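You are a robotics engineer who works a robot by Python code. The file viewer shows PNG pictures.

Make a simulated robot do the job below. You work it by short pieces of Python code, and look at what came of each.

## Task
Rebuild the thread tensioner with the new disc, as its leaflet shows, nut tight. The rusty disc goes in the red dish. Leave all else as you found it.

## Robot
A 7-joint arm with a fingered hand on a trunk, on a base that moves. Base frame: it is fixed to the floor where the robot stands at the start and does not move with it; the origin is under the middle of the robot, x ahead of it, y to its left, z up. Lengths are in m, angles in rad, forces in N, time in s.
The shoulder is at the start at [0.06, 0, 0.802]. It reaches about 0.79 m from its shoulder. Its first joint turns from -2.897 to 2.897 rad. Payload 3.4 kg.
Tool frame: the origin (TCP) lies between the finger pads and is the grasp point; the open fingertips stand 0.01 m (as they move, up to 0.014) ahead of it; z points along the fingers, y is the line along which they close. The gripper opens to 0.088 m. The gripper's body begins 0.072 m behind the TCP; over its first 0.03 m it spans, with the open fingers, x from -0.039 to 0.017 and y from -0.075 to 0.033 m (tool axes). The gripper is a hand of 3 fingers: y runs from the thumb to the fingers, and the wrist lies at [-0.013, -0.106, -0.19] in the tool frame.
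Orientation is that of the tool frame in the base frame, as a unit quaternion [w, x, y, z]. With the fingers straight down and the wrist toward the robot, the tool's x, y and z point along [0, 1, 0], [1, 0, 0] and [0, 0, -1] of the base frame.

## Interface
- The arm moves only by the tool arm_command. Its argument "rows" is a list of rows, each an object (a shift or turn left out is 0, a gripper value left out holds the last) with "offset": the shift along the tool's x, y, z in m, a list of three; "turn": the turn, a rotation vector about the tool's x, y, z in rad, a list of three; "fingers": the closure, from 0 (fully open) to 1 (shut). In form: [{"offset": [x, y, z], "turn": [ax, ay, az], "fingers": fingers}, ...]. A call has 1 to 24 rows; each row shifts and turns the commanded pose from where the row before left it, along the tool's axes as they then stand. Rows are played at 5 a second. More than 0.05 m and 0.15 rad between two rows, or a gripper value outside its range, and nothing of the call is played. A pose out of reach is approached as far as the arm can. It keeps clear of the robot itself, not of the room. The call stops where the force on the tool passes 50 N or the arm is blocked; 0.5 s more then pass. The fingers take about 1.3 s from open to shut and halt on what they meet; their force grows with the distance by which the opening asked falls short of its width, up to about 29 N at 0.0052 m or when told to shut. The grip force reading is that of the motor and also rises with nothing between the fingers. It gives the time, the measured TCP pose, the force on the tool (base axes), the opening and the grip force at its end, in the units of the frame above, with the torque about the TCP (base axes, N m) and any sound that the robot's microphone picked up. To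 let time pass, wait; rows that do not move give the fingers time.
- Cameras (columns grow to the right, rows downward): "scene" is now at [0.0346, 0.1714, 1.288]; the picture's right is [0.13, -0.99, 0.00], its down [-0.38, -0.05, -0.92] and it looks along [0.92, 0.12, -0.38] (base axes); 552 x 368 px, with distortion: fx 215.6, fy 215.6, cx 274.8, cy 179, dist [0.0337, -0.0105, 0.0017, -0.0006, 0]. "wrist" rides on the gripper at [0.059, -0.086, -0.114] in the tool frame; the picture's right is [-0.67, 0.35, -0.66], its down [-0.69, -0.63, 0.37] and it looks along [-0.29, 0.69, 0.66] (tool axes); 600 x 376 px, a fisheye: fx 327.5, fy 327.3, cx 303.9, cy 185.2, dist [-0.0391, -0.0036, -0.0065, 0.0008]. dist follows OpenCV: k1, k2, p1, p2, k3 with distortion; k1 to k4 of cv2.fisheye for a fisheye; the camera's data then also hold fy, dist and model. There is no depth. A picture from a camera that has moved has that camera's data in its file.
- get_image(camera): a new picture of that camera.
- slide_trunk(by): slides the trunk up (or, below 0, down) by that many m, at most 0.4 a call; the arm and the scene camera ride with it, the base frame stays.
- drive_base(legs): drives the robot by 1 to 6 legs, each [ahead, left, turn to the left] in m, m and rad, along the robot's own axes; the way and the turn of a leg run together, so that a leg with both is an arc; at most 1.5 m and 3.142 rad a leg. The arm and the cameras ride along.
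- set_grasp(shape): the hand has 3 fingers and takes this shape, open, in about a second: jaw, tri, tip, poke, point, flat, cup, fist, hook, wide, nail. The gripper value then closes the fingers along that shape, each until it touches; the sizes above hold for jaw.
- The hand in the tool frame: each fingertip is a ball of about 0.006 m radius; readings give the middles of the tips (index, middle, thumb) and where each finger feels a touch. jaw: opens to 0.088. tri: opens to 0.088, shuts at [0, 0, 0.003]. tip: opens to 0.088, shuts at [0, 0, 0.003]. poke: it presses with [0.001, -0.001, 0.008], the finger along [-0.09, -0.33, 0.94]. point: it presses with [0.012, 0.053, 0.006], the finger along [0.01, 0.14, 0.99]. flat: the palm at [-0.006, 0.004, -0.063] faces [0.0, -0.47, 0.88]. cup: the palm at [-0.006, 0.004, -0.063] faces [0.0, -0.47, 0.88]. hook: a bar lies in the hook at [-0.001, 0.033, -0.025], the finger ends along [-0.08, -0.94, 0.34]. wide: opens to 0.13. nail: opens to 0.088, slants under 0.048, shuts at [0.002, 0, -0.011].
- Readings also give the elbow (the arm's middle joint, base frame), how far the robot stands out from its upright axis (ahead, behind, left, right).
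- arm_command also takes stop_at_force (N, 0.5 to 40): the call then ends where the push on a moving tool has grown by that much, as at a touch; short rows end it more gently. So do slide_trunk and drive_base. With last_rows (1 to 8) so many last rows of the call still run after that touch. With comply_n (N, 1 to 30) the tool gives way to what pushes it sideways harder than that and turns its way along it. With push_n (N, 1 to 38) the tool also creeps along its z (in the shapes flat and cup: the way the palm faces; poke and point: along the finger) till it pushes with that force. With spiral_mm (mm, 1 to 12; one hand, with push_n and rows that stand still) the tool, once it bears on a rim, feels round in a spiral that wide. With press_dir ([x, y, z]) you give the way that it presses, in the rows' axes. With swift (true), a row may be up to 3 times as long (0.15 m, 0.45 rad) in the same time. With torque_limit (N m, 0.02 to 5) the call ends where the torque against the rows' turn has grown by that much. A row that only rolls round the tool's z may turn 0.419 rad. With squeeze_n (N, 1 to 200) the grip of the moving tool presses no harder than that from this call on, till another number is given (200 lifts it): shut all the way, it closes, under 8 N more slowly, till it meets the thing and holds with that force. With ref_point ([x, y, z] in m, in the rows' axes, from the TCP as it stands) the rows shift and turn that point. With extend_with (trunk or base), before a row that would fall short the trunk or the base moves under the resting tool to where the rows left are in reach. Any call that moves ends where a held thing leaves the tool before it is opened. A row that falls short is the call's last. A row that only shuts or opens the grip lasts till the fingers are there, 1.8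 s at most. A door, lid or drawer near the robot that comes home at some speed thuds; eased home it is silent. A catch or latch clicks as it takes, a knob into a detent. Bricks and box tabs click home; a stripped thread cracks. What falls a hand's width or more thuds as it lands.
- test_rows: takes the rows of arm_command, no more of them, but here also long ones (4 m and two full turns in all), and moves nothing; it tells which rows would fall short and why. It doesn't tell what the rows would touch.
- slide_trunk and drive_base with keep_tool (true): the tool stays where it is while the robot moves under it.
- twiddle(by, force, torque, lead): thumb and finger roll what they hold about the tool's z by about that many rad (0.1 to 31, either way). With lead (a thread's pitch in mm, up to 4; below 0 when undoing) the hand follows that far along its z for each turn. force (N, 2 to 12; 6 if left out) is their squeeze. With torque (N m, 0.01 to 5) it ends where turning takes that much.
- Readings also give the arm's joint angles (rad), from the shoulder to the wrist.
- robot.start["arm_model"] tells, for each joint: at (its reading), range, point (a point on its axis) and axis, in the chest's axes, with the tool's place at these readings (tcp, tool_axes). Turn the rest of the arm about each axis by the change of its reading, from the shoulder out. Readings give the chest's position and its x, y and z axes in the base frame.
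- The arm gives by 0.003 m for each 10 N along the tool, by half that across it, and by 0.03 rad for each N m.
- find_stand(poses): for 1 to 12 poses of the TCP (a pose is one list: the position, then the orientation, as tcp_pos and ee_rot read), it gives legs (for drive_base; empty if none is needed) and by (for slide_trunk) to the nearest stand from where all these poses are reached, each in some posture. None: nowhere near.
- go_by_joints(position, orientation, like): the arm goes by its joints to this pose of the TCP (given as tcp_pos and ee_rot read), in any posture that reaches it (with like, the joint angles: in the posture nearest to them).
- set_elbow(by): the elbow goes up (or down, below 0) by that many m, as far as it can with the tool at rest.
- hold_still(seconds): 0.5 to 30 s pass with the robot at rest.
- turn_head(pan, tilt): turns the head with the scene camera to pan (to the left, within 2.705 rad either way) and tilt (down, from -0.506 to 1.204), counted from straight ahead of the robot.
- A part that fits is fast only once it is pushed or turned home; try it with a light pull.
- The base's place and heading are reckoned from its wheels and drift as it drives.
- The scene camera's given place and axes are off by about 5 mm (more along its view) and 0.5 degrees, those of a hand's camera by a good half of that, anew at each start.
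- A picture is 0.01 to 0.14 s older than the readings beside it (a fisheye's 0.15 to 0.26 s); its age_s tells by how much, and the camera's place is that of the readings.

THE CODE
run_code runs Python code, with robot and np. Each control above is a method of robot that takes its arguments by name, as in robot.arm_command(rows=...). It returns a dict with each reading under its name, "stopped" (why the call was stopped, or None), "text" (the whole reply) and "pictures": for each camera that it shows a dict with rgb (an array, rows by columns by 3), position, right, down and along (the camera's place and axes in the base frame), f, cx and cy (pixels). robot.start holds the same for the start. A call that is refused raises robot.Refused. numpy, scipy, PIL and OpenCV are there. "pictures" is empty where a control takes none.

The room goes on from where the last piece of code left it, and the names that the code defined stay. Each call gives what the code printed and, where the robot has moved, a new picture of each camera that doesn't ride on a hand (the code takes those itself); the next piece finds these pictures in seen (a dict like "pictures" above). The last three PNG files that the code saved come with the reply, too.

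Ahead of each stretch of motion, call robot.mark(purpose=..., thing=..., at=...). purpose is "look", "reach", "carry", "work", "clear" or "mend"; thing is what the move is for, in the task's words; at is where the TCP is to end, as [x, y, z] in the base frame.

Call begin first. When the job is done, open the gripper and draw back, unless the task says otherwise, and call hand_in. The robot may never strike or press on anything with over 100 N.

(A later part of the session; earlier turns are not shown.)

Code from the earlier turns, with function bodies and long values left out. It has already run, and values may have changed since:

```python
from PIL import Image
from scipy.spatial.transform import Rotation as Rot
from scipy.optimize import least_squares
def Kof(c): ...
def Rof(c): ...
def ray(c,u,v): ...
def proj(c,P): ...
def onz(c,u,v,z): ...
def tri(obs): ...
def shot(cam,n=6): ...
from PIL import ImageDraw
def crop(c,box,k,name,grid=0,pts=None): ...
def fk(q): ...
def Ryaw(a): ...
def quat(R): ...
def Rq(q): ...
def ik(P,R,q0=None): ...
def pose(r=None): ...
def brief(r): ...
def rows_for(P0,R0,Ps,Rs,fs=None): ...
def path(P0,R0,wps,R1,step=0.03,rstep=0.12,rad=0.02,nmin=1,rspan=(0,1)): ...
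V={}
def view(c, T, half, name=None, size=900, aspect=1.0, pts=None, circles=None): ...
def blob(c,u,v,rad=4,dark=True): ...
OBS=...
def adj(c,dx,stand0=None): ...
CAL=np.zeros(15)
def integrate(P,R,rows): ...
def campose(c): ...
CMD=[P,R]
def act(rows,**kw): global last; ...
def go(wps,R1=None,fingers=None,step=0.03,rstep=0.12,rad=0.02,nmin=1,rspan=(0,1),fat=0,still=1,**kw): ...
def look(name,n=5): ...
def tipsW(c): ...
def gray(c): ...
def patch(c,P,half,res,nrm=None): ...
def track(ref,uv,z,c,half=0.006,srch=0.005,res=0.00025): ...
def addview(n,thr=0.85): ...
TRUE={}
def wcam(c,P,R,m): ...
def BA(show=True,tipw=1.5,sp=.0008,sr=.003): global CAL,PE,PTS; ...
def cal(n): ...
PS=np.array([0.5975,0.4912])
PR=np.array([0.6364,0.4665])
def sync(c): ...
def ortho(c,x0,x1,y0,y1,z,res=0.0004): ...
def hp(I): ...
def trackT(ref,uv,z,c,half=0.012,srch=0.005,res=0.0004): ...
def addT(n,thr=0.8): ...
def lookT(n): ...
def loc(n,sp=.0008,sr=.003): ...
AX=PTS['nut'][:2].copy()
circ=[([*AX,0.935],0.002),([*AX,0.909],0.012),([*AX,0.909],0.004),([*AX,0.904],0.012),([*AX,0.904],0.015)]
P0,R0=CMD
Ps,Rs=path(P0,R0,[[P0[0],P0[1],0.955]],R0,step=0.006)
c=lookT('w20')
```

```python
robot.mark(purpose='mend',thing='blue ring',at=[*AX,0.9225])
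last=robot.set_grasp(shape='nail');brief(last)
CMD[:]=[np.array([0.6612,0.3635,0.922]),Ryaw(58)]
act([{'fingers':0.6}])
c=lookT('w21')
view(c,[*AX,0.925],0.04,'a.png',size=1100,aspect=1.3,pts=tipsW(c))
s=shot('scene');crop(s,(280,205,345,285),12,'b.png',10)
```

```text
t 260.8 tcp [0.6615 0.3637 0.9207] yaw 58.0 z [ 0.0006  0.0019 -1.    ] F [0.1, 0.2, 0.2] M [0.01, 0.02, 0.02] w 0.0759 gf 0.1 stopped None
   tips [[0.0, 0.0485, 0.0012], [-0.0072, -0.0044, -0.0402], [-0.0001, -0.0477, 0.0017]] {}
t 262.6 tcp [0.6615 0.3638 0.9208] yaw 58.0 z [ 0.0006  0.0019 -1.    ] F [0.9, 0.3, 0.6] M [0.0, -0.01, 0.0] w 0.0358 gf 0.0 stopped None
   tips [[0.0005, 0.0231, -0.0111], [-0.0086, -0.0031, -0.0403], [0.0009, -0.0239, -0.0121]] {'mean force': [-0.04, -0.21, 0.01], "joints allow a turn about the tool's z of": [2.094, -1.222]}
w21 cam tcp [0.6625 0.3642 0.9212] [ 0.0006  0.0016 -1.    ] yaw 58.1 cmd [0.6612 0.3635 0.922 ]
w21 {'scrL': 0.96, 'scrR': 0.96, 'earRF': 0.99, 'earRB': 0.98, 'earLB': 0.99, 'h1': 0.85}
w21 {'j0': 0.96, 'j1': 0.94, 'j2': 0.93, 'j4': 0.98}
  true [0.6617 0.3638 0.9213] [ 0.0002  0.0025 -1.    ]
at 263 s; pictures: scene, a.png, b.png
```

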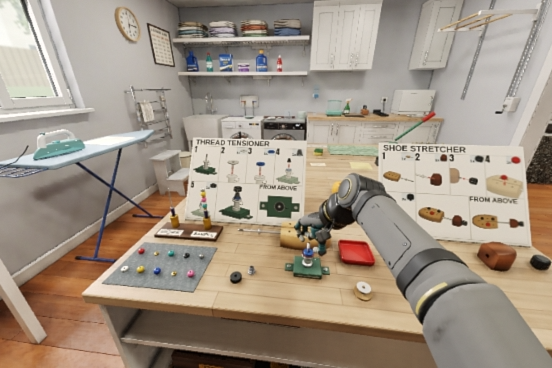

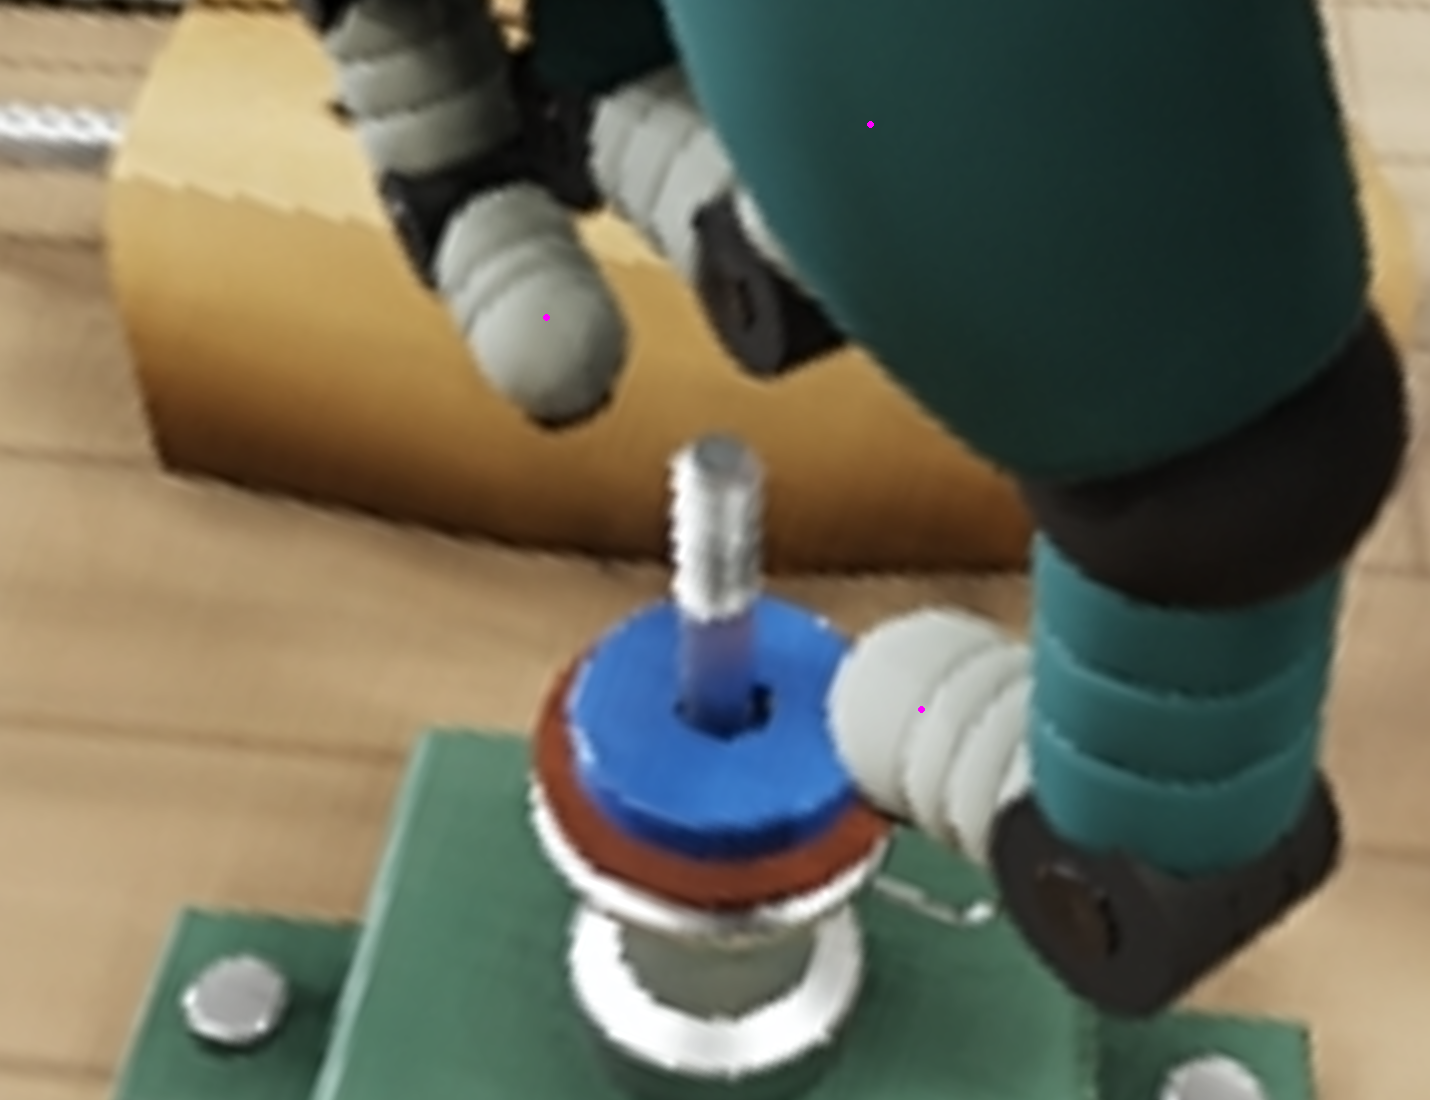

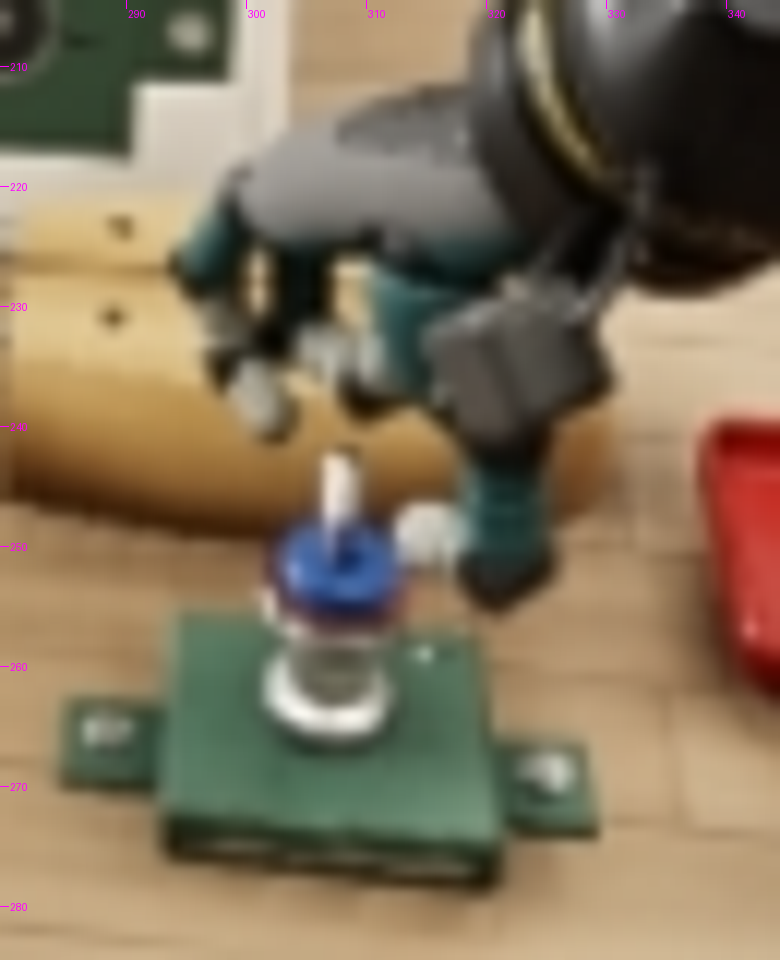

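```python
from scipy.ndimage import map_coordinates
def samp(c,X):
    uv=proj(c,X);return np.stack([map_coordinates(c['rgb'][...,k].astype(float),[uv[:,1],uv[:,0]],order=1) for k in range(3)],1),uv
def edgepts(n,C,r,fun,a0,a1,span=0.003,minc=15):
    c=cal(n);d=np.array(c['position'])-C;az=np.arctan2(d[1],d[0]);out=[]
    for a in az+np.radians(np.arange(a0,a1+1,6)):
        s=np.linspace(-span,span,61);X=np.array(C)+(r+s)[:,None]*np.array([np.cos(a),np.sin(a),0])
        col,uv=samp(c,X);f=fun(col);g=np.convolve(np.gradient(f),np.ones(7)/7,'same');i=np.argmax(g[4:-4])+4
        if g[i]*10>minc and 5<i<55: out.append((n,uv[i]))
    return out
def fitcirc(E,C,r,fixr=False,prior=None):
    def f(x):
        res=[np.hypot(*(onz(cal(n),*uv,x[2])[:2]-x[:2]))-(r if fixr else x[3]) for n,uv in E]
        res=np.array(res)/0.0002
        if prior: res=np.r_[res,(x[:2]-np.array(C[:2]))/prior]
        return np.r_[res,(x[3]-r)/0.01]
    s=least_squares(f,[*C,r],loss='soft_l1',x_scale=0.001);return s.x,np.std(s.fun)*0.0002
rb=lambda col: col[:,0]-col[:,2]
E=sum([edgepts(n,np.array([*AX,0.903]),0.012,rb,-60,a) for n,a in (('w3',60),('w4',40),('w5',20),('w6',20),('w8',20),('w9',50),('w10',60),('w13',50))],[])
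print('ring bottom',fitcirc(E,[*AX,0.903],0.012),len(E))
br=lambda col: col[:,1]+col[:,2]
E=sum([edgepts(n,np.array([*AX,0.9015]),0.015,br,-55,a,minc=40) for n,a in (('w3',55),('w4',40),('w5',20),('w6',20),('w8',40),('w9',50),('w10',55),('w13',55))],[])
print('rust lower edge',fitcirc(E,[*AX,0.9015],0.015),len(E))
E=sum([edgepts(n,np.array([*AX,0.898]),0.015,lambda col:-col.sum(1),-60,-40,minc=40)+edgepts(n,np.array([*AX,0.898]),0.015,lambda col:-col.sum(1),-12,12,minc=40) for n in ('w4','w5','w6','w8','w9','w13','w18')],[])
print('lower disc lower edge',fitcirc(E,[*AX,0.898],0.015),len(E))
for n,a in (('w15',60),('w18',30),('w19',0),('w21',40)):
    E=edgepts(n,np.array([*AX,0.9073]),0.012,lambda col:-col[:,1]-col[:,2],-50,a,span=0.002)+edgepts(n,np.array([*AX,0.9073]),0.012,rb,-150,-100)+(edgepts(n,np.array([*AX,0.9073]),0.012,rb,110,150) if n!='w19' else [])
    print('ring top',n,fitcirc(E,[*AX,0.9073],0.012,prior=0.0003),len(E))
ims=[view(cal(n),[*AX,0.905],0.02,None,size=700,aspect=1.2) for n in ('w18','w19','w20','w21')]
Image.fromarray(np.vstack([np.hstack(ims[:2]),np.hstack(ims[2:])])).save('a.png')
```

```text
ring bottom (array([0.663 , 0.3649, 0.9033, 0.0119]), np.float64(0.00015615364033268682)) 139
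rust lower edge (array([0.6629, 0.3648, 0.9011, 0.0146]), np.float64(0.00030103054819909114)) 132
lower disc lower edge (array([0.6631, 0.365 , 0.8979, 0.0154]), np.float64(0.0004519297801030113)) 62
ring top w15 (array([0.663 , 0.3646, 0.9066, 0.0121]), np.float64(0.00029260871993461564)) 35
ring top w18 (array([0.663 , 0.3646, 0.9069, 0.012 ]), np.float64(0.0004135008317661143)) 29
ring top w19 (array([0.6628, 0.3663, 0.9055, 0.0108]), np.float64(0.00038837608935680024)) 17
ring top w21 (array([0.663 , 0.3642, 0.9076, 0.012 ]), np.float64(0.0006254531477308177)) 32
at 263 s; pictures: a.png
```

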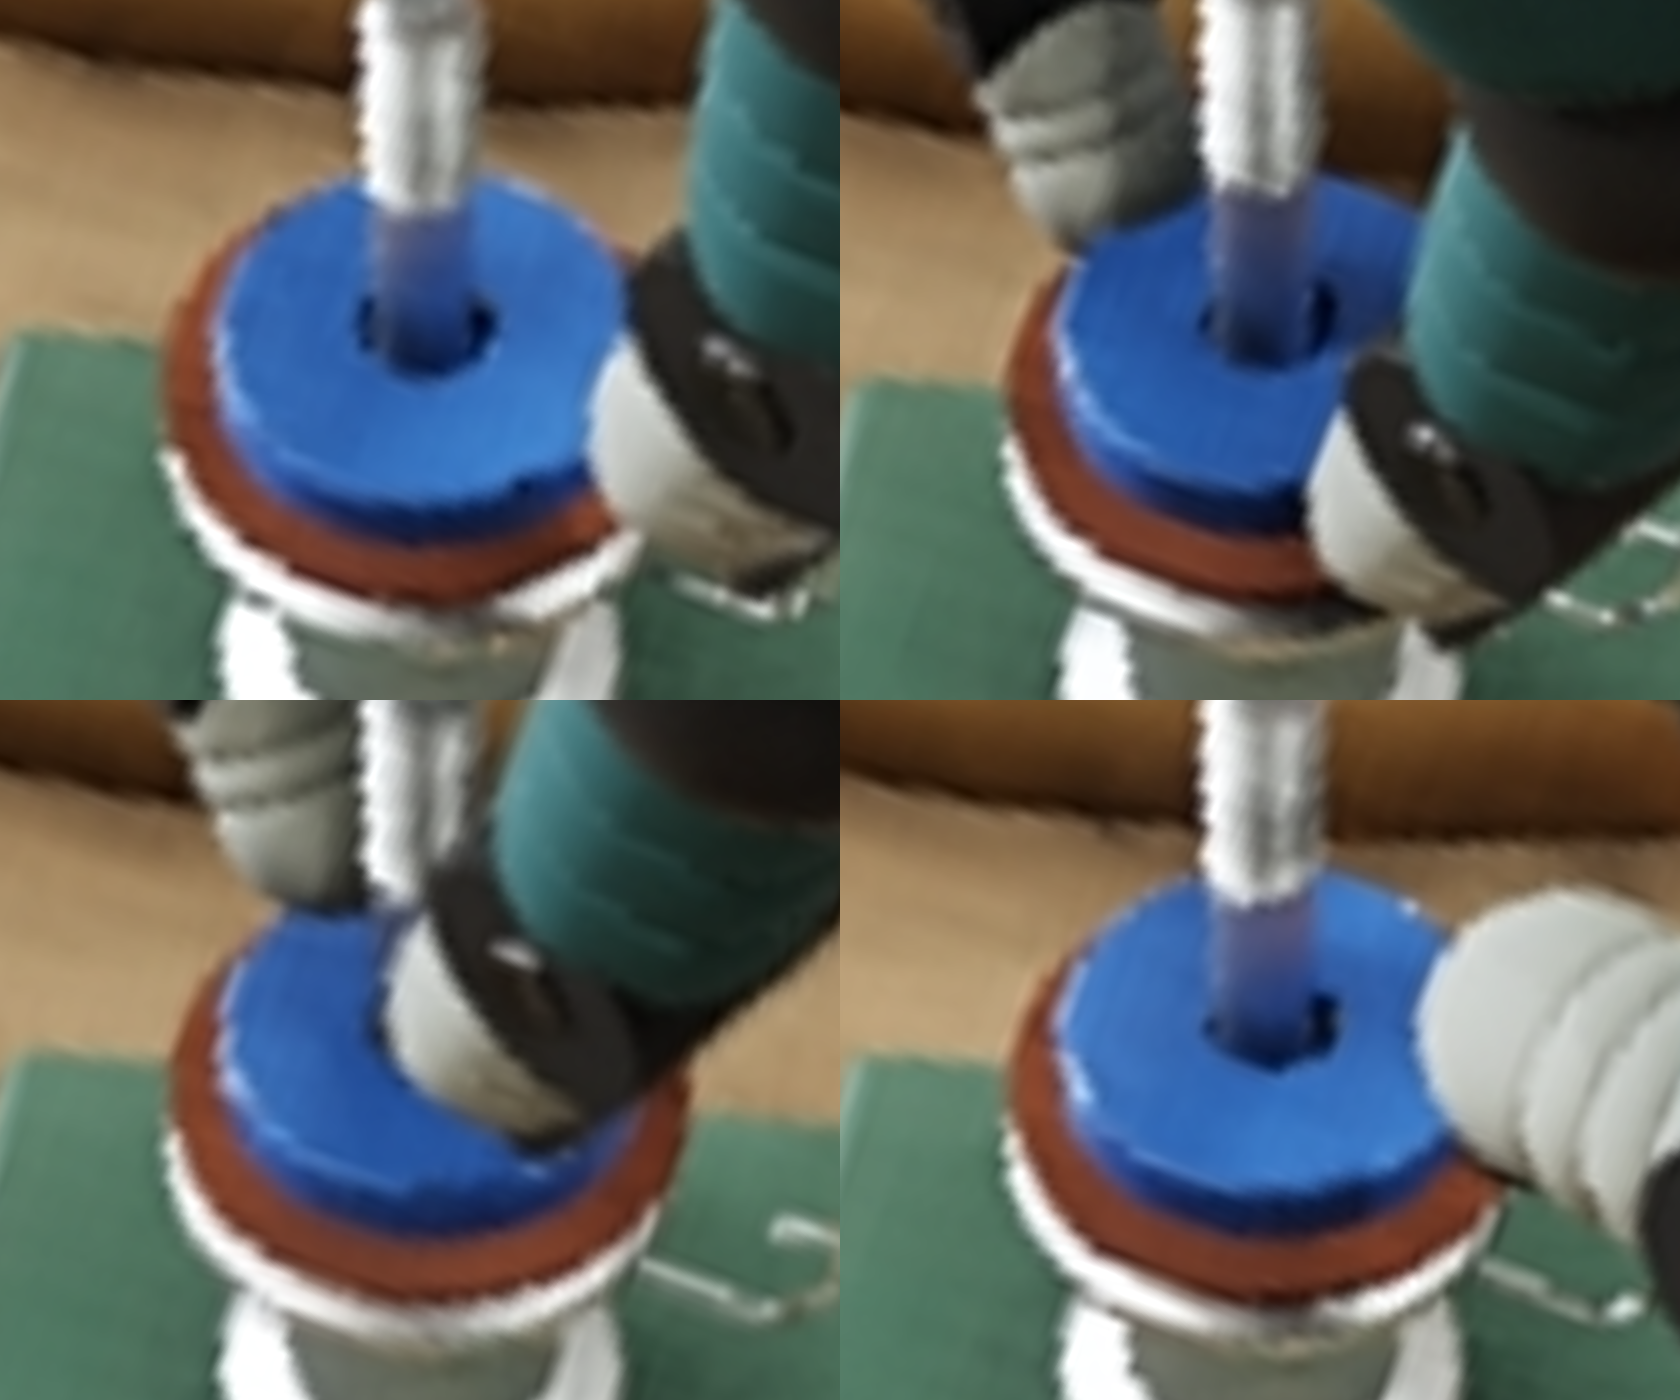

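```python
AX=np.array([0.6629,0.3648])
PC=np.array([0.0002,-0.001,0.003])
def Rg(yaw=58,b=0.2,a=-0.045): return Ryaw(yaw)@Rot.from_rotvec([0,b,0]).as_matrix()@Rot.from_rotvec([a,0,0]).as_matrix()
RG=Rg()
def tcp_for(P,R=None): return np.array(P,float)-(RG if R is None else R)@PC
def pc(c): return c['tcp']+c['Rt']@PC
CMD[0]=np.array([0.6615,0.3637,0.9212])
robot.mark(purpose='mend',thing='blue ring',at=list(tcp_for([*AX,0.907])))
last=robot.set_grasp(shape='tip');brief(last)
go(tcp_for([*AX,0.9072]),RG,fingers=0.58,step=0.004,rspan=(0,0.6),still=2)
c=lookT('w22');print('pinch',pc(c),tipsW(c))
view(c,[*AX,0.912],0.03,'a.png',size=1100,aspect=1.3,pts=tipsW(c))
```

```text
t 263.6 tcp [0.6615 0.3638 0.9208] yaw 58.0 z [ 0.0006  0.0019 -1.    ] F [-1.4, -0.7, 0.6] M [-0.03, 0.02, -0.02] w 0.0767 gf 0.1 stopped None
   tips [[0.0002, 0.0468, 0.0031], [-0.0086, -0.0031, -0.0403], [0.0014, -0.0491, 0.002]] {}
t 265.4 tcp [0.663  0.365  0.9098] yaw 57.3 z [-0.1385  0.144  -0.9798] F [0.2, -0.5, -0.2] M [0.01, -0.02, -0.01] w 0.0367 gf 0.1 stopped None
   tips [[-0.0001, 0.0245, 0.0028], [-0.0086, -0.0031, -0.0403], [-0.0003, -0.0251, 0.003]] {'mean force': [0.0, 0.19, -0.31], "joints allow a turn about the tool's z of": [2.094, -1.222]}
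w22 cam tcp [0.6624 0.366  0.9109] [-0.1428  0.1426 -0.9794] yaw 57.4 cmd [0.664  0.3651 0.9101]
w22 {'scrL': 0.96, 'scrR': 0.94, 'earLB': 0.99, 'mat': 0.98}
w22 {'j0': 0.92, 'j1': 0.84, 'j2': 0.9, 'j4': 0.98}
  true [0.6629 0.3661 0.9104] [-0.1408  0.1447 -0.9794]
pinch [0.6618 0.3658 0.9075] [[0.6758 0.3871 0.9088]
 [0.674  0.3532 0.948 ]
 [0.6492 0.3453 0.9062]]
at 265 s; pictures: scene, a.png
```

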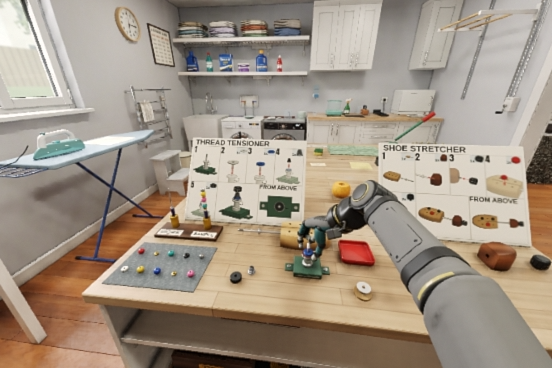

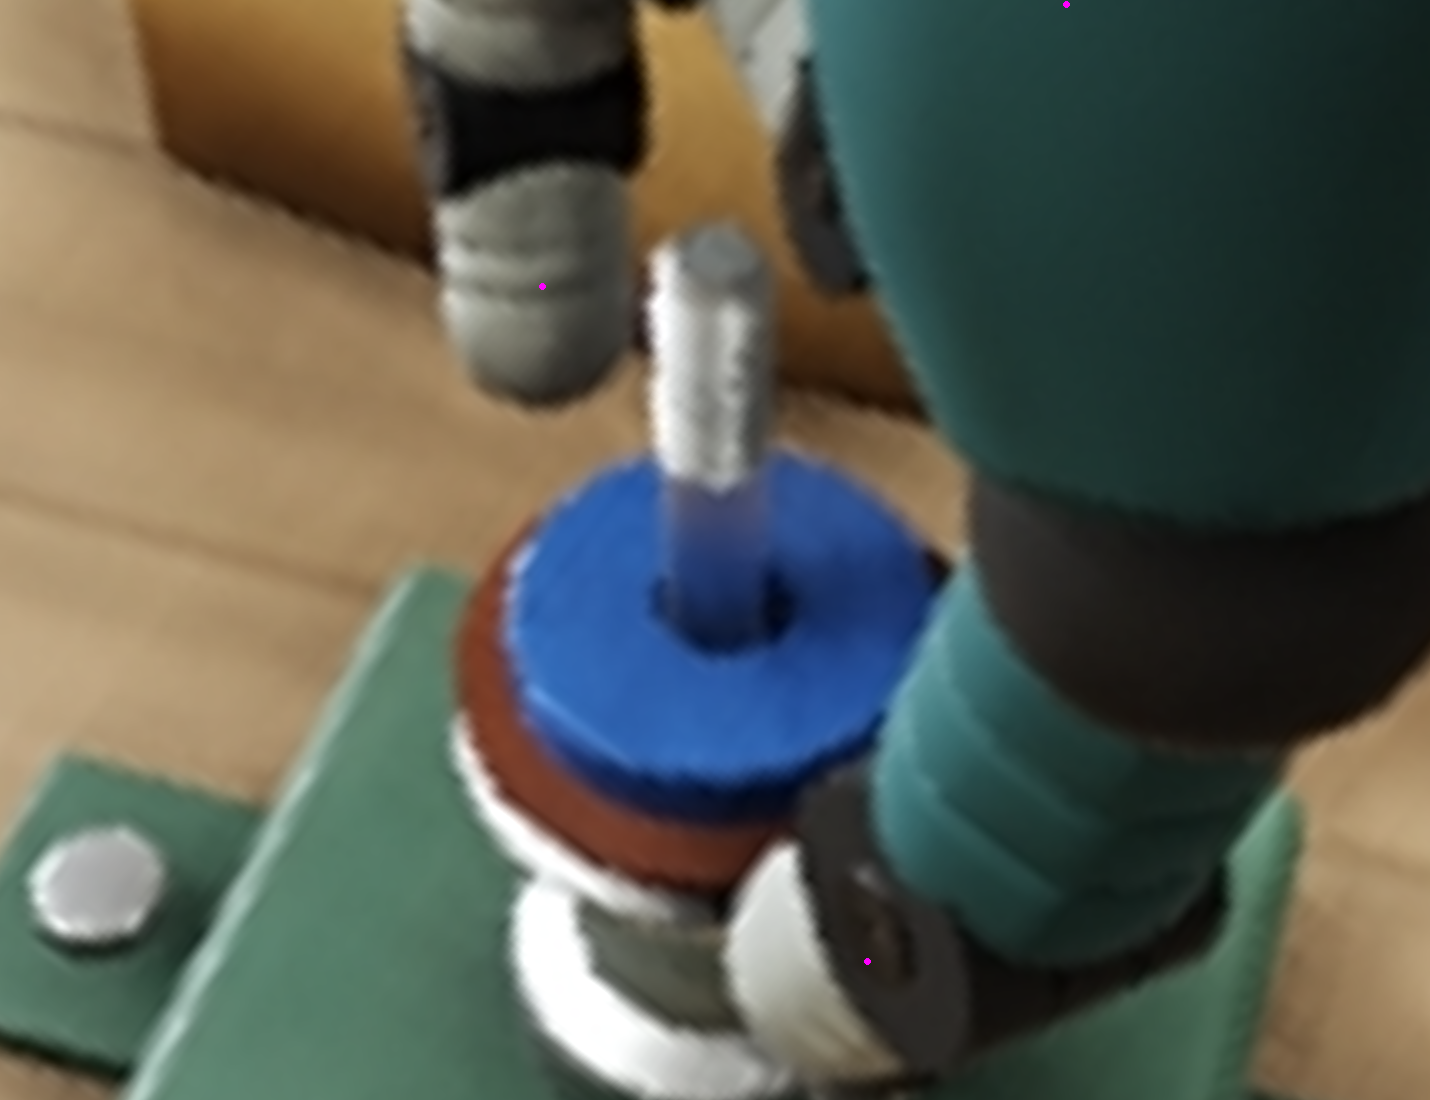

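```python
def nudge(d): return {'offset':[float(x) for x in CMD[1].T@np.array(d)]}
STILL={'offset':[0,0,0]}
act([nudge([0.0011,-0.001,-0.0004]),STILL,{'fingers':1.0},STILL,STILL,STILL],squeeze_n=4)
c=lookT('w23');print('pinch',pc(c),tipsW(c));print('touch',[c['tcp']+c['Rt']@np.array(t) for t in last.get('touch',[]) if t is not None])
view(c,[*AX,0.908],0.022,'a.png',size=1100,aspect=1.3,pts=tipsW(c))
```

```text
t 267.7 tcp [0.6658 0.3646 0.9111] yaw 57.3 z [-0.1403  0.1445 -0.9795] F [-1.0, 0.4, 3.7] M [0.0, -0.01, 0.0] w 0.0179 gf 4.0 stopped None
   tips [[0.0005, 0.0142, 0.0039], [-0.0072, -0.0032, -0.0459], [-0.0002, -0.0159, 0.0027]] {'mean force': [-0.16, -0.34, 1.44], 'touch': [[0.0, 0.0119, 0.006], None, [0.0, -0.0134, 0.0053]], "joints allow a turn about the tool's z of": [2.094, -1.222]}
w23 cam tcp [0.6631 0.3644 0.9123] [-0.1412  0.1448 -0.9793] yaw 57.4 cmd [0.6651 0.3641 0.9097]
w23 {'scrL': 0.97, 'scrR': 0.95, 'earRB': 0.95, 'earLB': 0.99, 'mat': 0.98}
w23 {'j0': 0.91, 'j1': 0.81, 'j2': 0.9, 'j4': 0.98}
  true [0.6641 0.3644 0.9112] [-0.1404  0.1455 -0.9793]
pinch [0.663  0.3641 0.9082] [[0.6708 0.3771 0.9081]
 [0.6748 0.3513 0.9546]
 [0.6553 0.3513 0.9077]]
touch [array([0.6697, 0.3753, 0.9059]), array([0.6561, 0.3539, 0.9054])]
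at 268 s; pictures: scene, a.png
```

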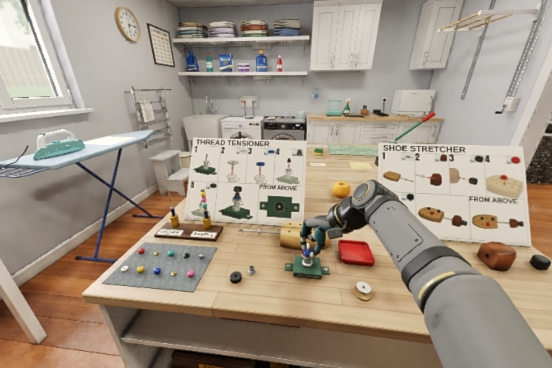

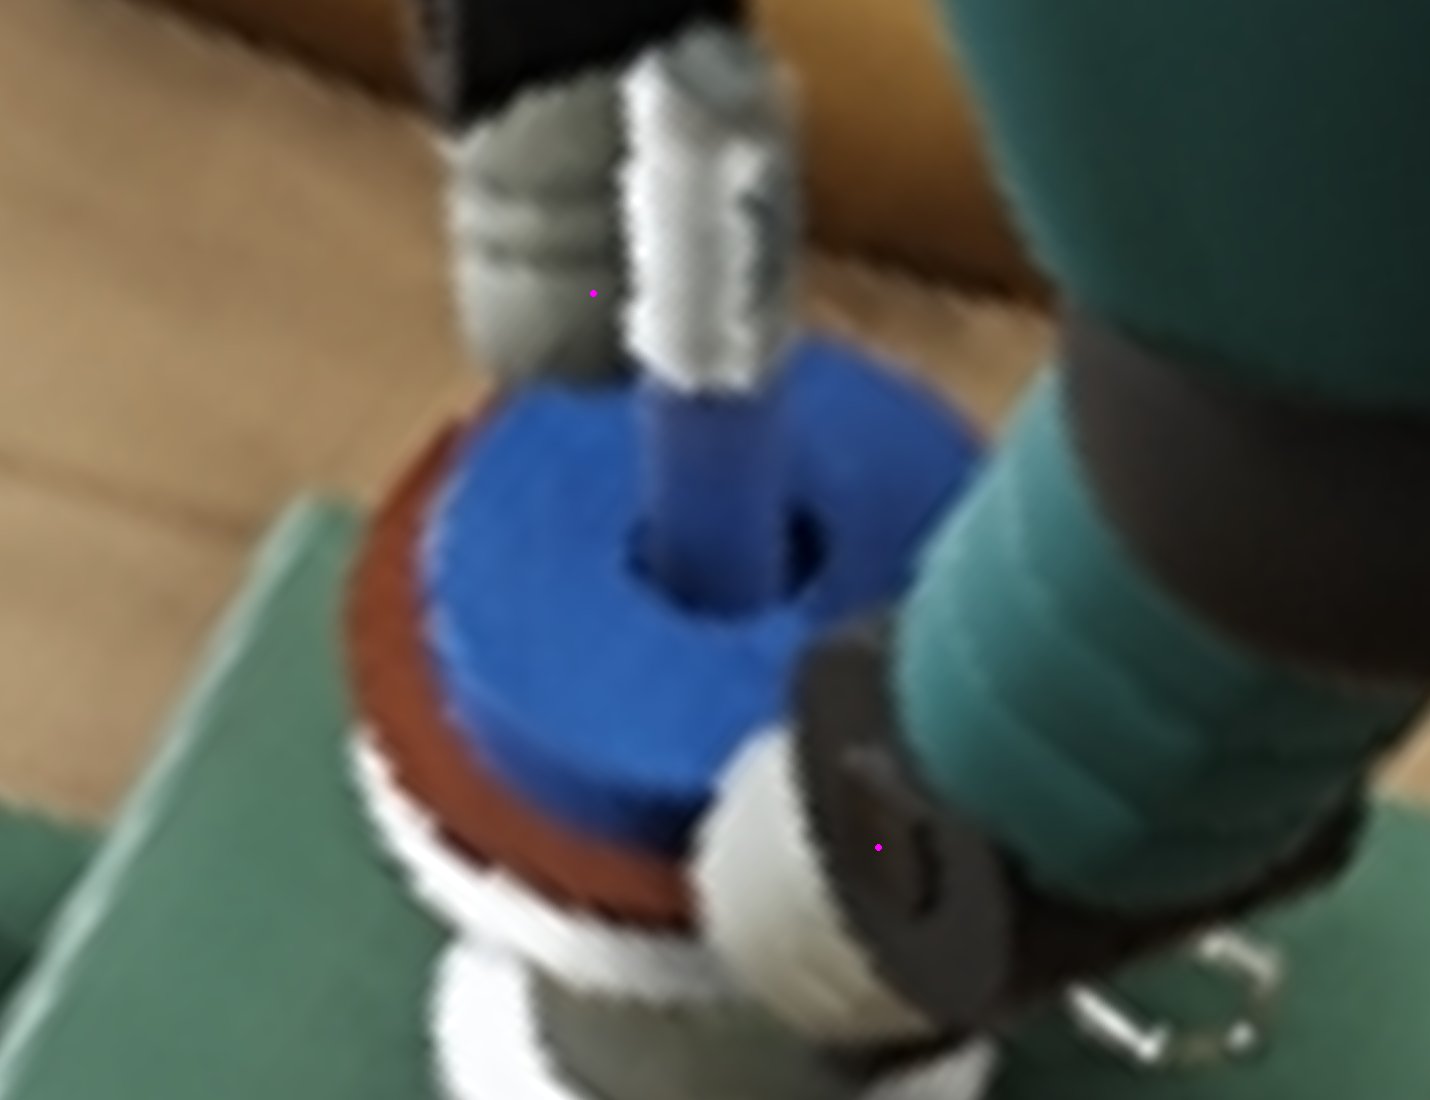

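```python
robot.mark(purpose='carry',thing='blue ring',at=list(CMD[0]+[0,0,0.016]))
go(CMD[0]+[0,0.0003,0.016],step=0.003,still=3)
c=lookT('w24');print('pinch',pc(c),tipsW(c));print('touch',[c['tcp']+c['Rt']@np.array(t) for t in last.get('touch',[]) if t is not None])
view(c,[*AX,0.918],0.03,'a.png',size=1100,aspect=1.3,pts=tipsW(c))
```

```text
t 269.8 tcp [0.6658 0.3655 0.9252] yaw 57.4 z [-0.1411  0.1425 -0.9797] F [-1.4, 0.3, -1.0] M [-0.03, -0.04, -0.02] w 0.0171 gf 3.0 stopped None
   tips [[0.0012, 0.0144, 0.0024], [-0.0066, -0.0027, -0.0452], [0.0002, -0.0173, 0.002]] {'mean force': [-1.78, -0.23, -0.42], 'touch': [[-0.0001, 0.011, 0.0038], None, [-0.0002, -0.0119, 0.0032]], "joints allow a turn about the tool's z of": [1.92, -1.222]}
w24 cam tcp [0.6663 0.3659 0.9253] [-0.1417  0.1433 -0.9795] yaw 57.5 cmd [0.6651 0.3644 0.9257]
w24 {'scrL': 0.96, 'scrR': 0.95, 'earLB': 0.99, 'mat': 0.98}
w24 {'j0': 0.93, 'j1': 0.88, 'j2': 0.93, 'j4': 0.98}
  true [0.6657 0.3649 0.925 ] [-0.1416  0.1437 -0.9794]
pinch [0.6646 0.3646 0.9221] [[0.6722 0.378  0.9235]
 [0.6762 0.3527 0.9679]
 [0.656  0.3508 0.9223]]
touch [array([0.6712, 0.3747, 0.9218]), array([0.659 , 0.3553, 0.9213])]
at 270 s; pictures: scene, a.png
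```

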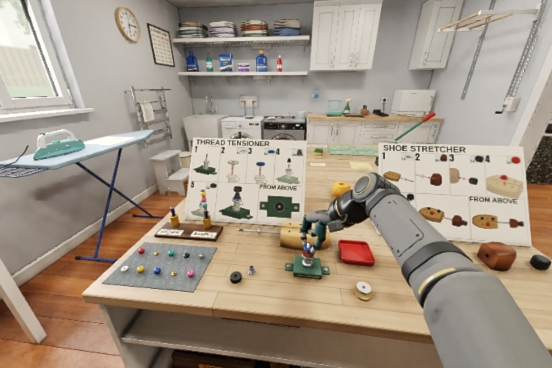

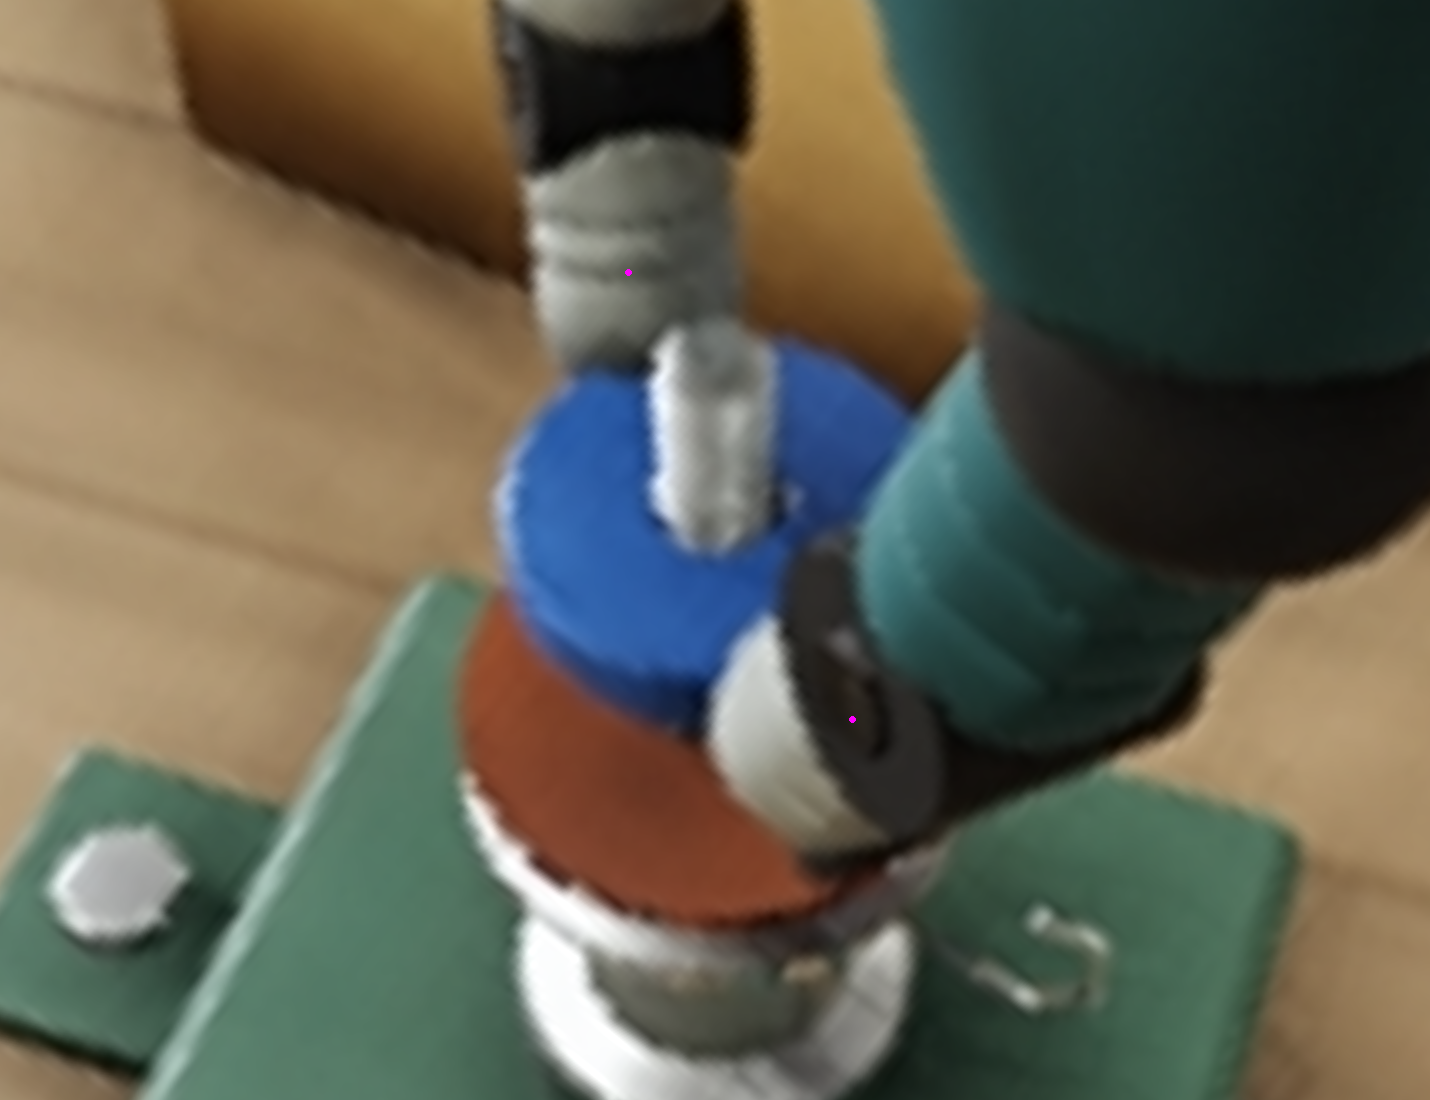

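```python
ims=[]
for n in ('w3','w5','w8','w1','w13','w9'):
    im=ortho(cal(n),0.61,0.67,0.35,0.42,0.865,res=0.0001);ims.append(im)
im=Image.fromarray(np.vstack([np.hstack(ims[:3]),np.hstack(ims[3:])]));d=ImageDraw.Draw(im)
h,w=ims[0].shape[:2]
for i in range(3):
  for j in range(2):
    for x in np.arange(0.62,0.67,0.01):
        for y in np.arange(0.36,0.42,0.01):
            u=i*w+(0.42-y)/0.0001;v=j*h+(0.67-x)/0.0001;d.ellipse([u-2,v-2,u+2,v+2],fill=(255,0,255))
im.save('a.png');print(h,w)
print(robot.hold_still(seconds=0.5)['text']) if False else None
```

```text
601 700
at 270 s; pictures: none, as the robot has not moved
```

View /workdir/runs/start0/a.png

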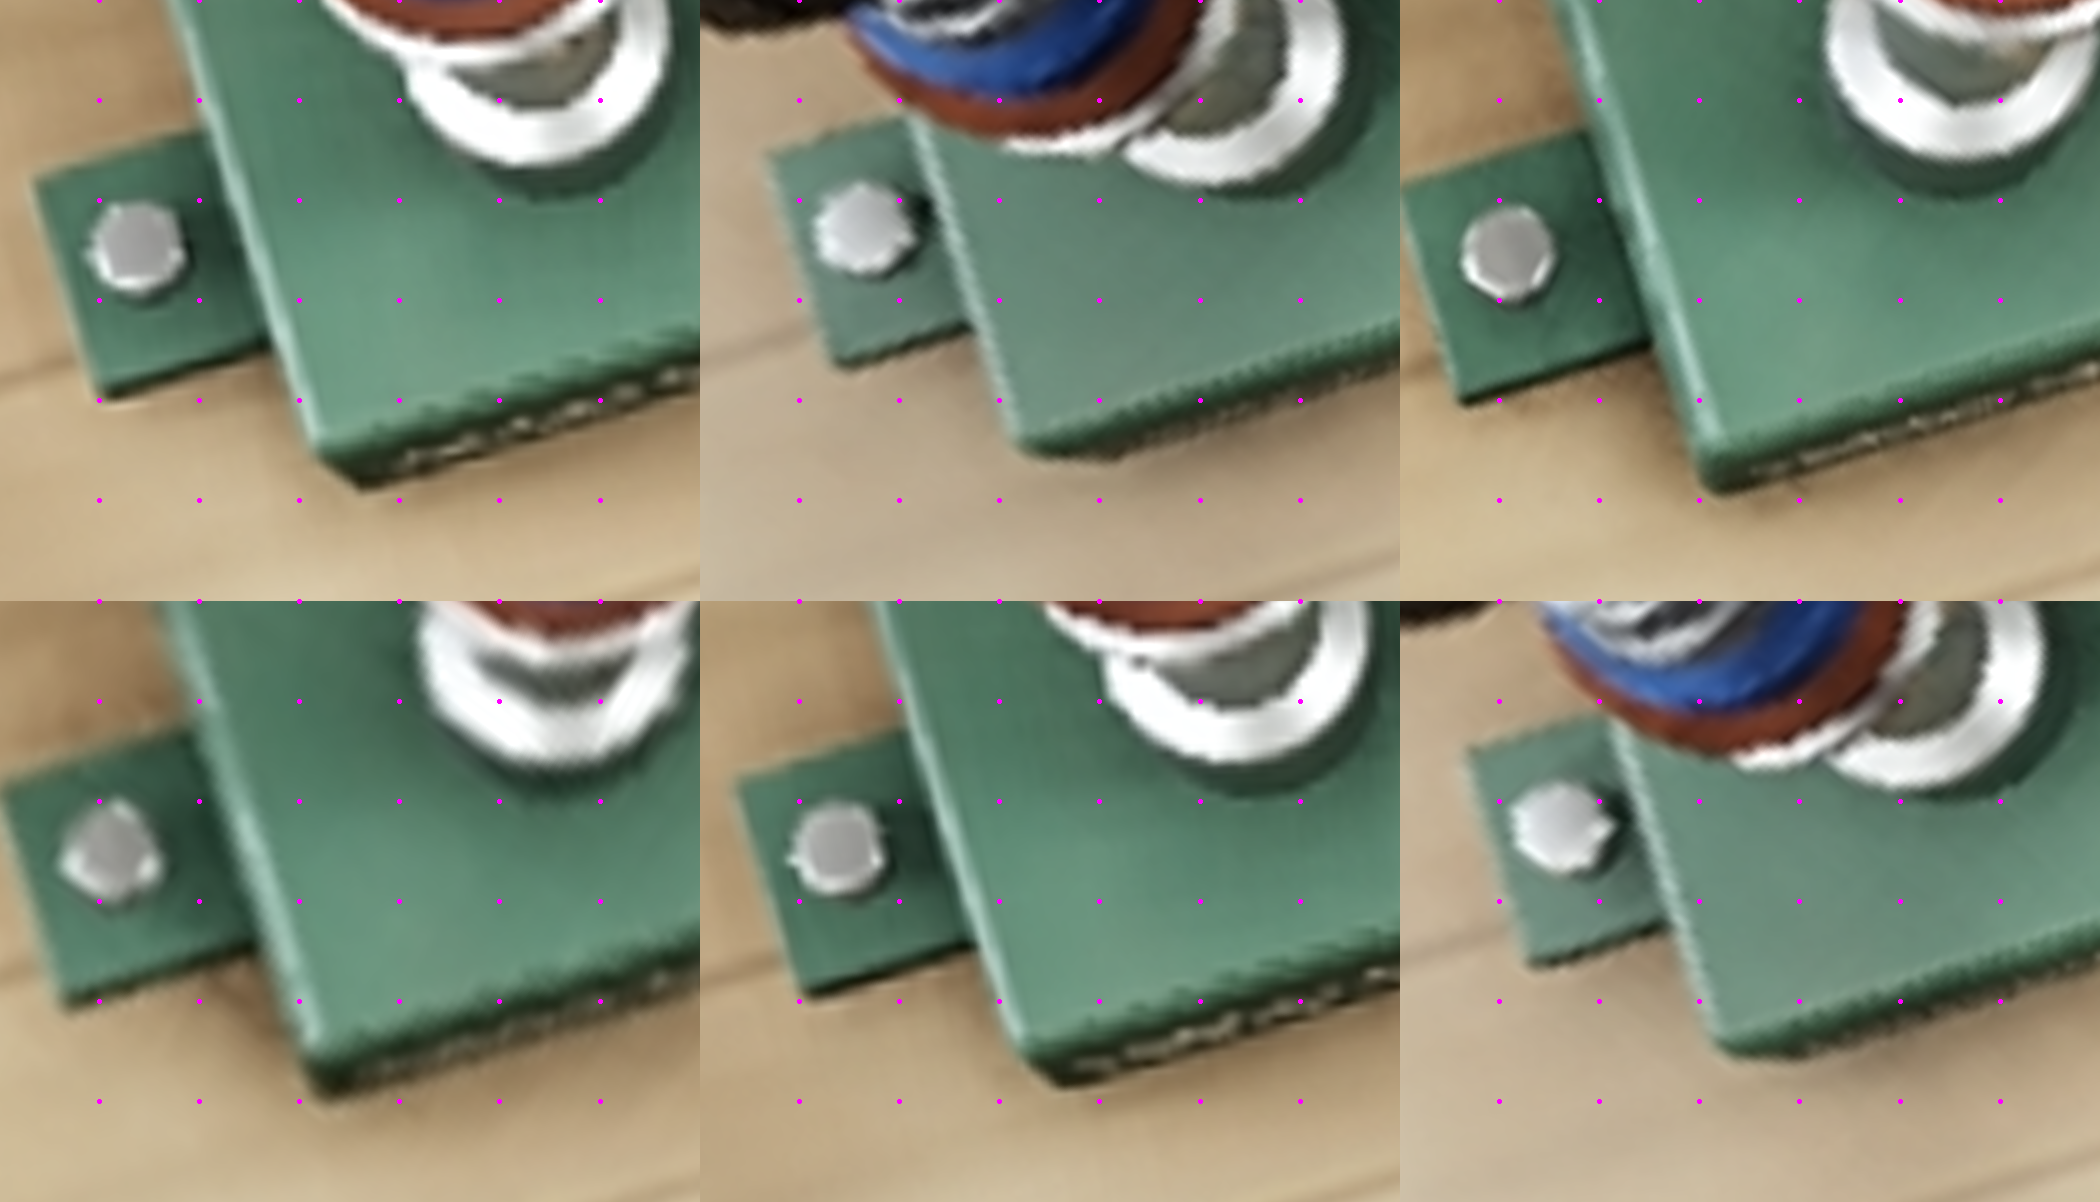

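```python
ims=[]
for n in ('w2','w5','w8','w1','w13','w9'):
    im=ortho(cal(n),0.65,0.77,0.28,0.42,0.866,res=0.0002);ims.append(im)
im=Image.fromarray(np.vstack([np.hstack(ims[:3]),np.hstack(ims[3:])]));d=ImageDraw.Draw(im)
h,w=ims[0].shape[:2]
for i in range(3):
  for j in range(2):
    for x in np.arange(0.66,0.77,0.02):
        for y in np.arange(0.30,0.42,0.02):
            u=i*w+(0.42-y)/0.0002;v=j*h+(0.77-x)/0.0002;d.ellipse([u-2,v-2,u+2,v+2],fill=(255,0,255));d.text((u+3,v),'%d,%d'%(round(x*1000),round(y*1000)),fill=(255,0,255))
im.save('a.png');print(h,w)
```

```text
600 700
at 270 s; pictures: none, as the robot has not moved
```

View /workdir/runs/start0/a.png

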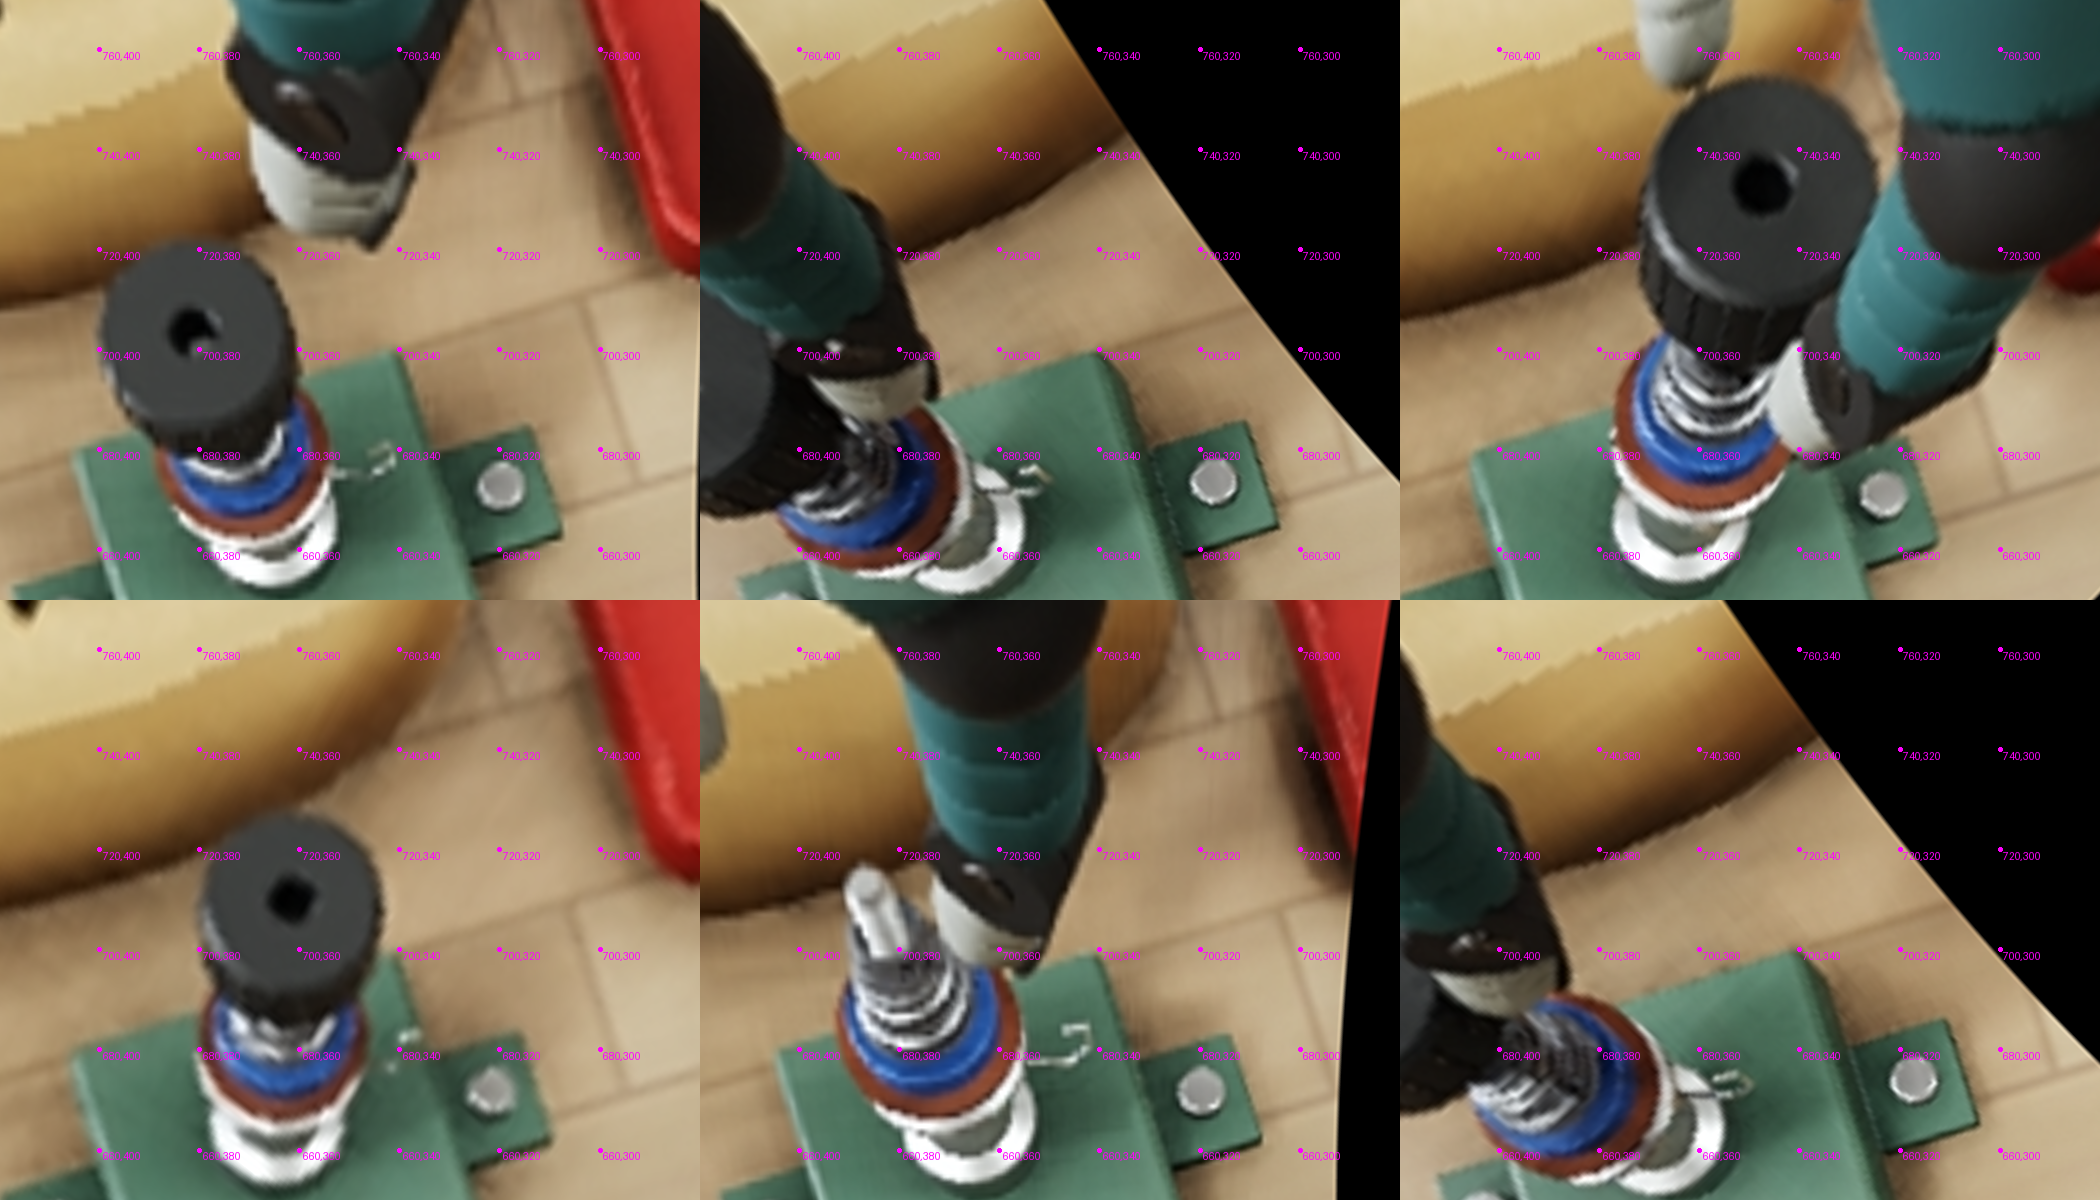

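```python
RC=np.array([0.6938,0.3446])
robot.mark(purpose='carry',thing='blue ring',at=list(tcp_for([*RC,0.872])))
P0=CMD[0].copy()
go([P0+[-0.0013,0,0.003],P0+[-0.0016,0,0.027],tcp_for([*RC,0.947]),tcp_for([*RC,0.878])],step=0.009,rad=0.008,still=2)
c=lookT('w25');print('pinch',pc(c),tipsW(c));print('touch',[c['tcp']+c['Rt']@np.array(t) for t in last.get('touch',[]) if t is not None])
view(c,[*RC,0.875],0.035,'a.png',size=1100,aspect=1.3,pts=tipsW(c))
```

```text
t 274.0 tcp [0.6948 0.3447 0.8803] yaw 57.4 z [-0.1411  0.1425 -0.9797] F [0.1, 0.8, -1.2] M [-0.02, 0.03, -0.01] w 0.0171 gf 3.5 stopped None
   tips [[-0.0004, 0.0145, 0.0036], [-0.0066, -0.0027, -0.0452], [-0.0002, -0.0164, 0.0031]] {'mean force': [-0.15, 0.0, -0.03], 'touch': [[-0.0003, 0.0094, 0.0034], None, [0.0003, -0.0122, 0.0027]], "joints allow a turn about the tool's z of": [2.269, -1.222]}
w25 cam tcp [0.6942 0.345  0.8808] [-0.1413  0.1428 -0.9796] yaw 57.4 cmd [0.6949 0.3449 0.8809]
w25 {'scrL': 0.91, 'scrR': 0.89, 'earRF': 0.93, 'earRB': 0.89, 'earLB': 0.96, 'h2': 0.89}
w25 {'j4': 0.97}
  true [0.6949 0.3445 0.8807] [-0.1438  0.1446 -0.979 ]
pinch [0.6938 0.3442 0.8778] [[0.7025 0.357  0.8778]
 [0.7054 0.3323 0.9236]
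 [0.6858 0.3311 0.8769]]
touch [array([0.6997, 0.3528, 0.8778]), array([0.6877, 0.3348, 0.8776])]
at 274 s; pictures: scene, a.png
```

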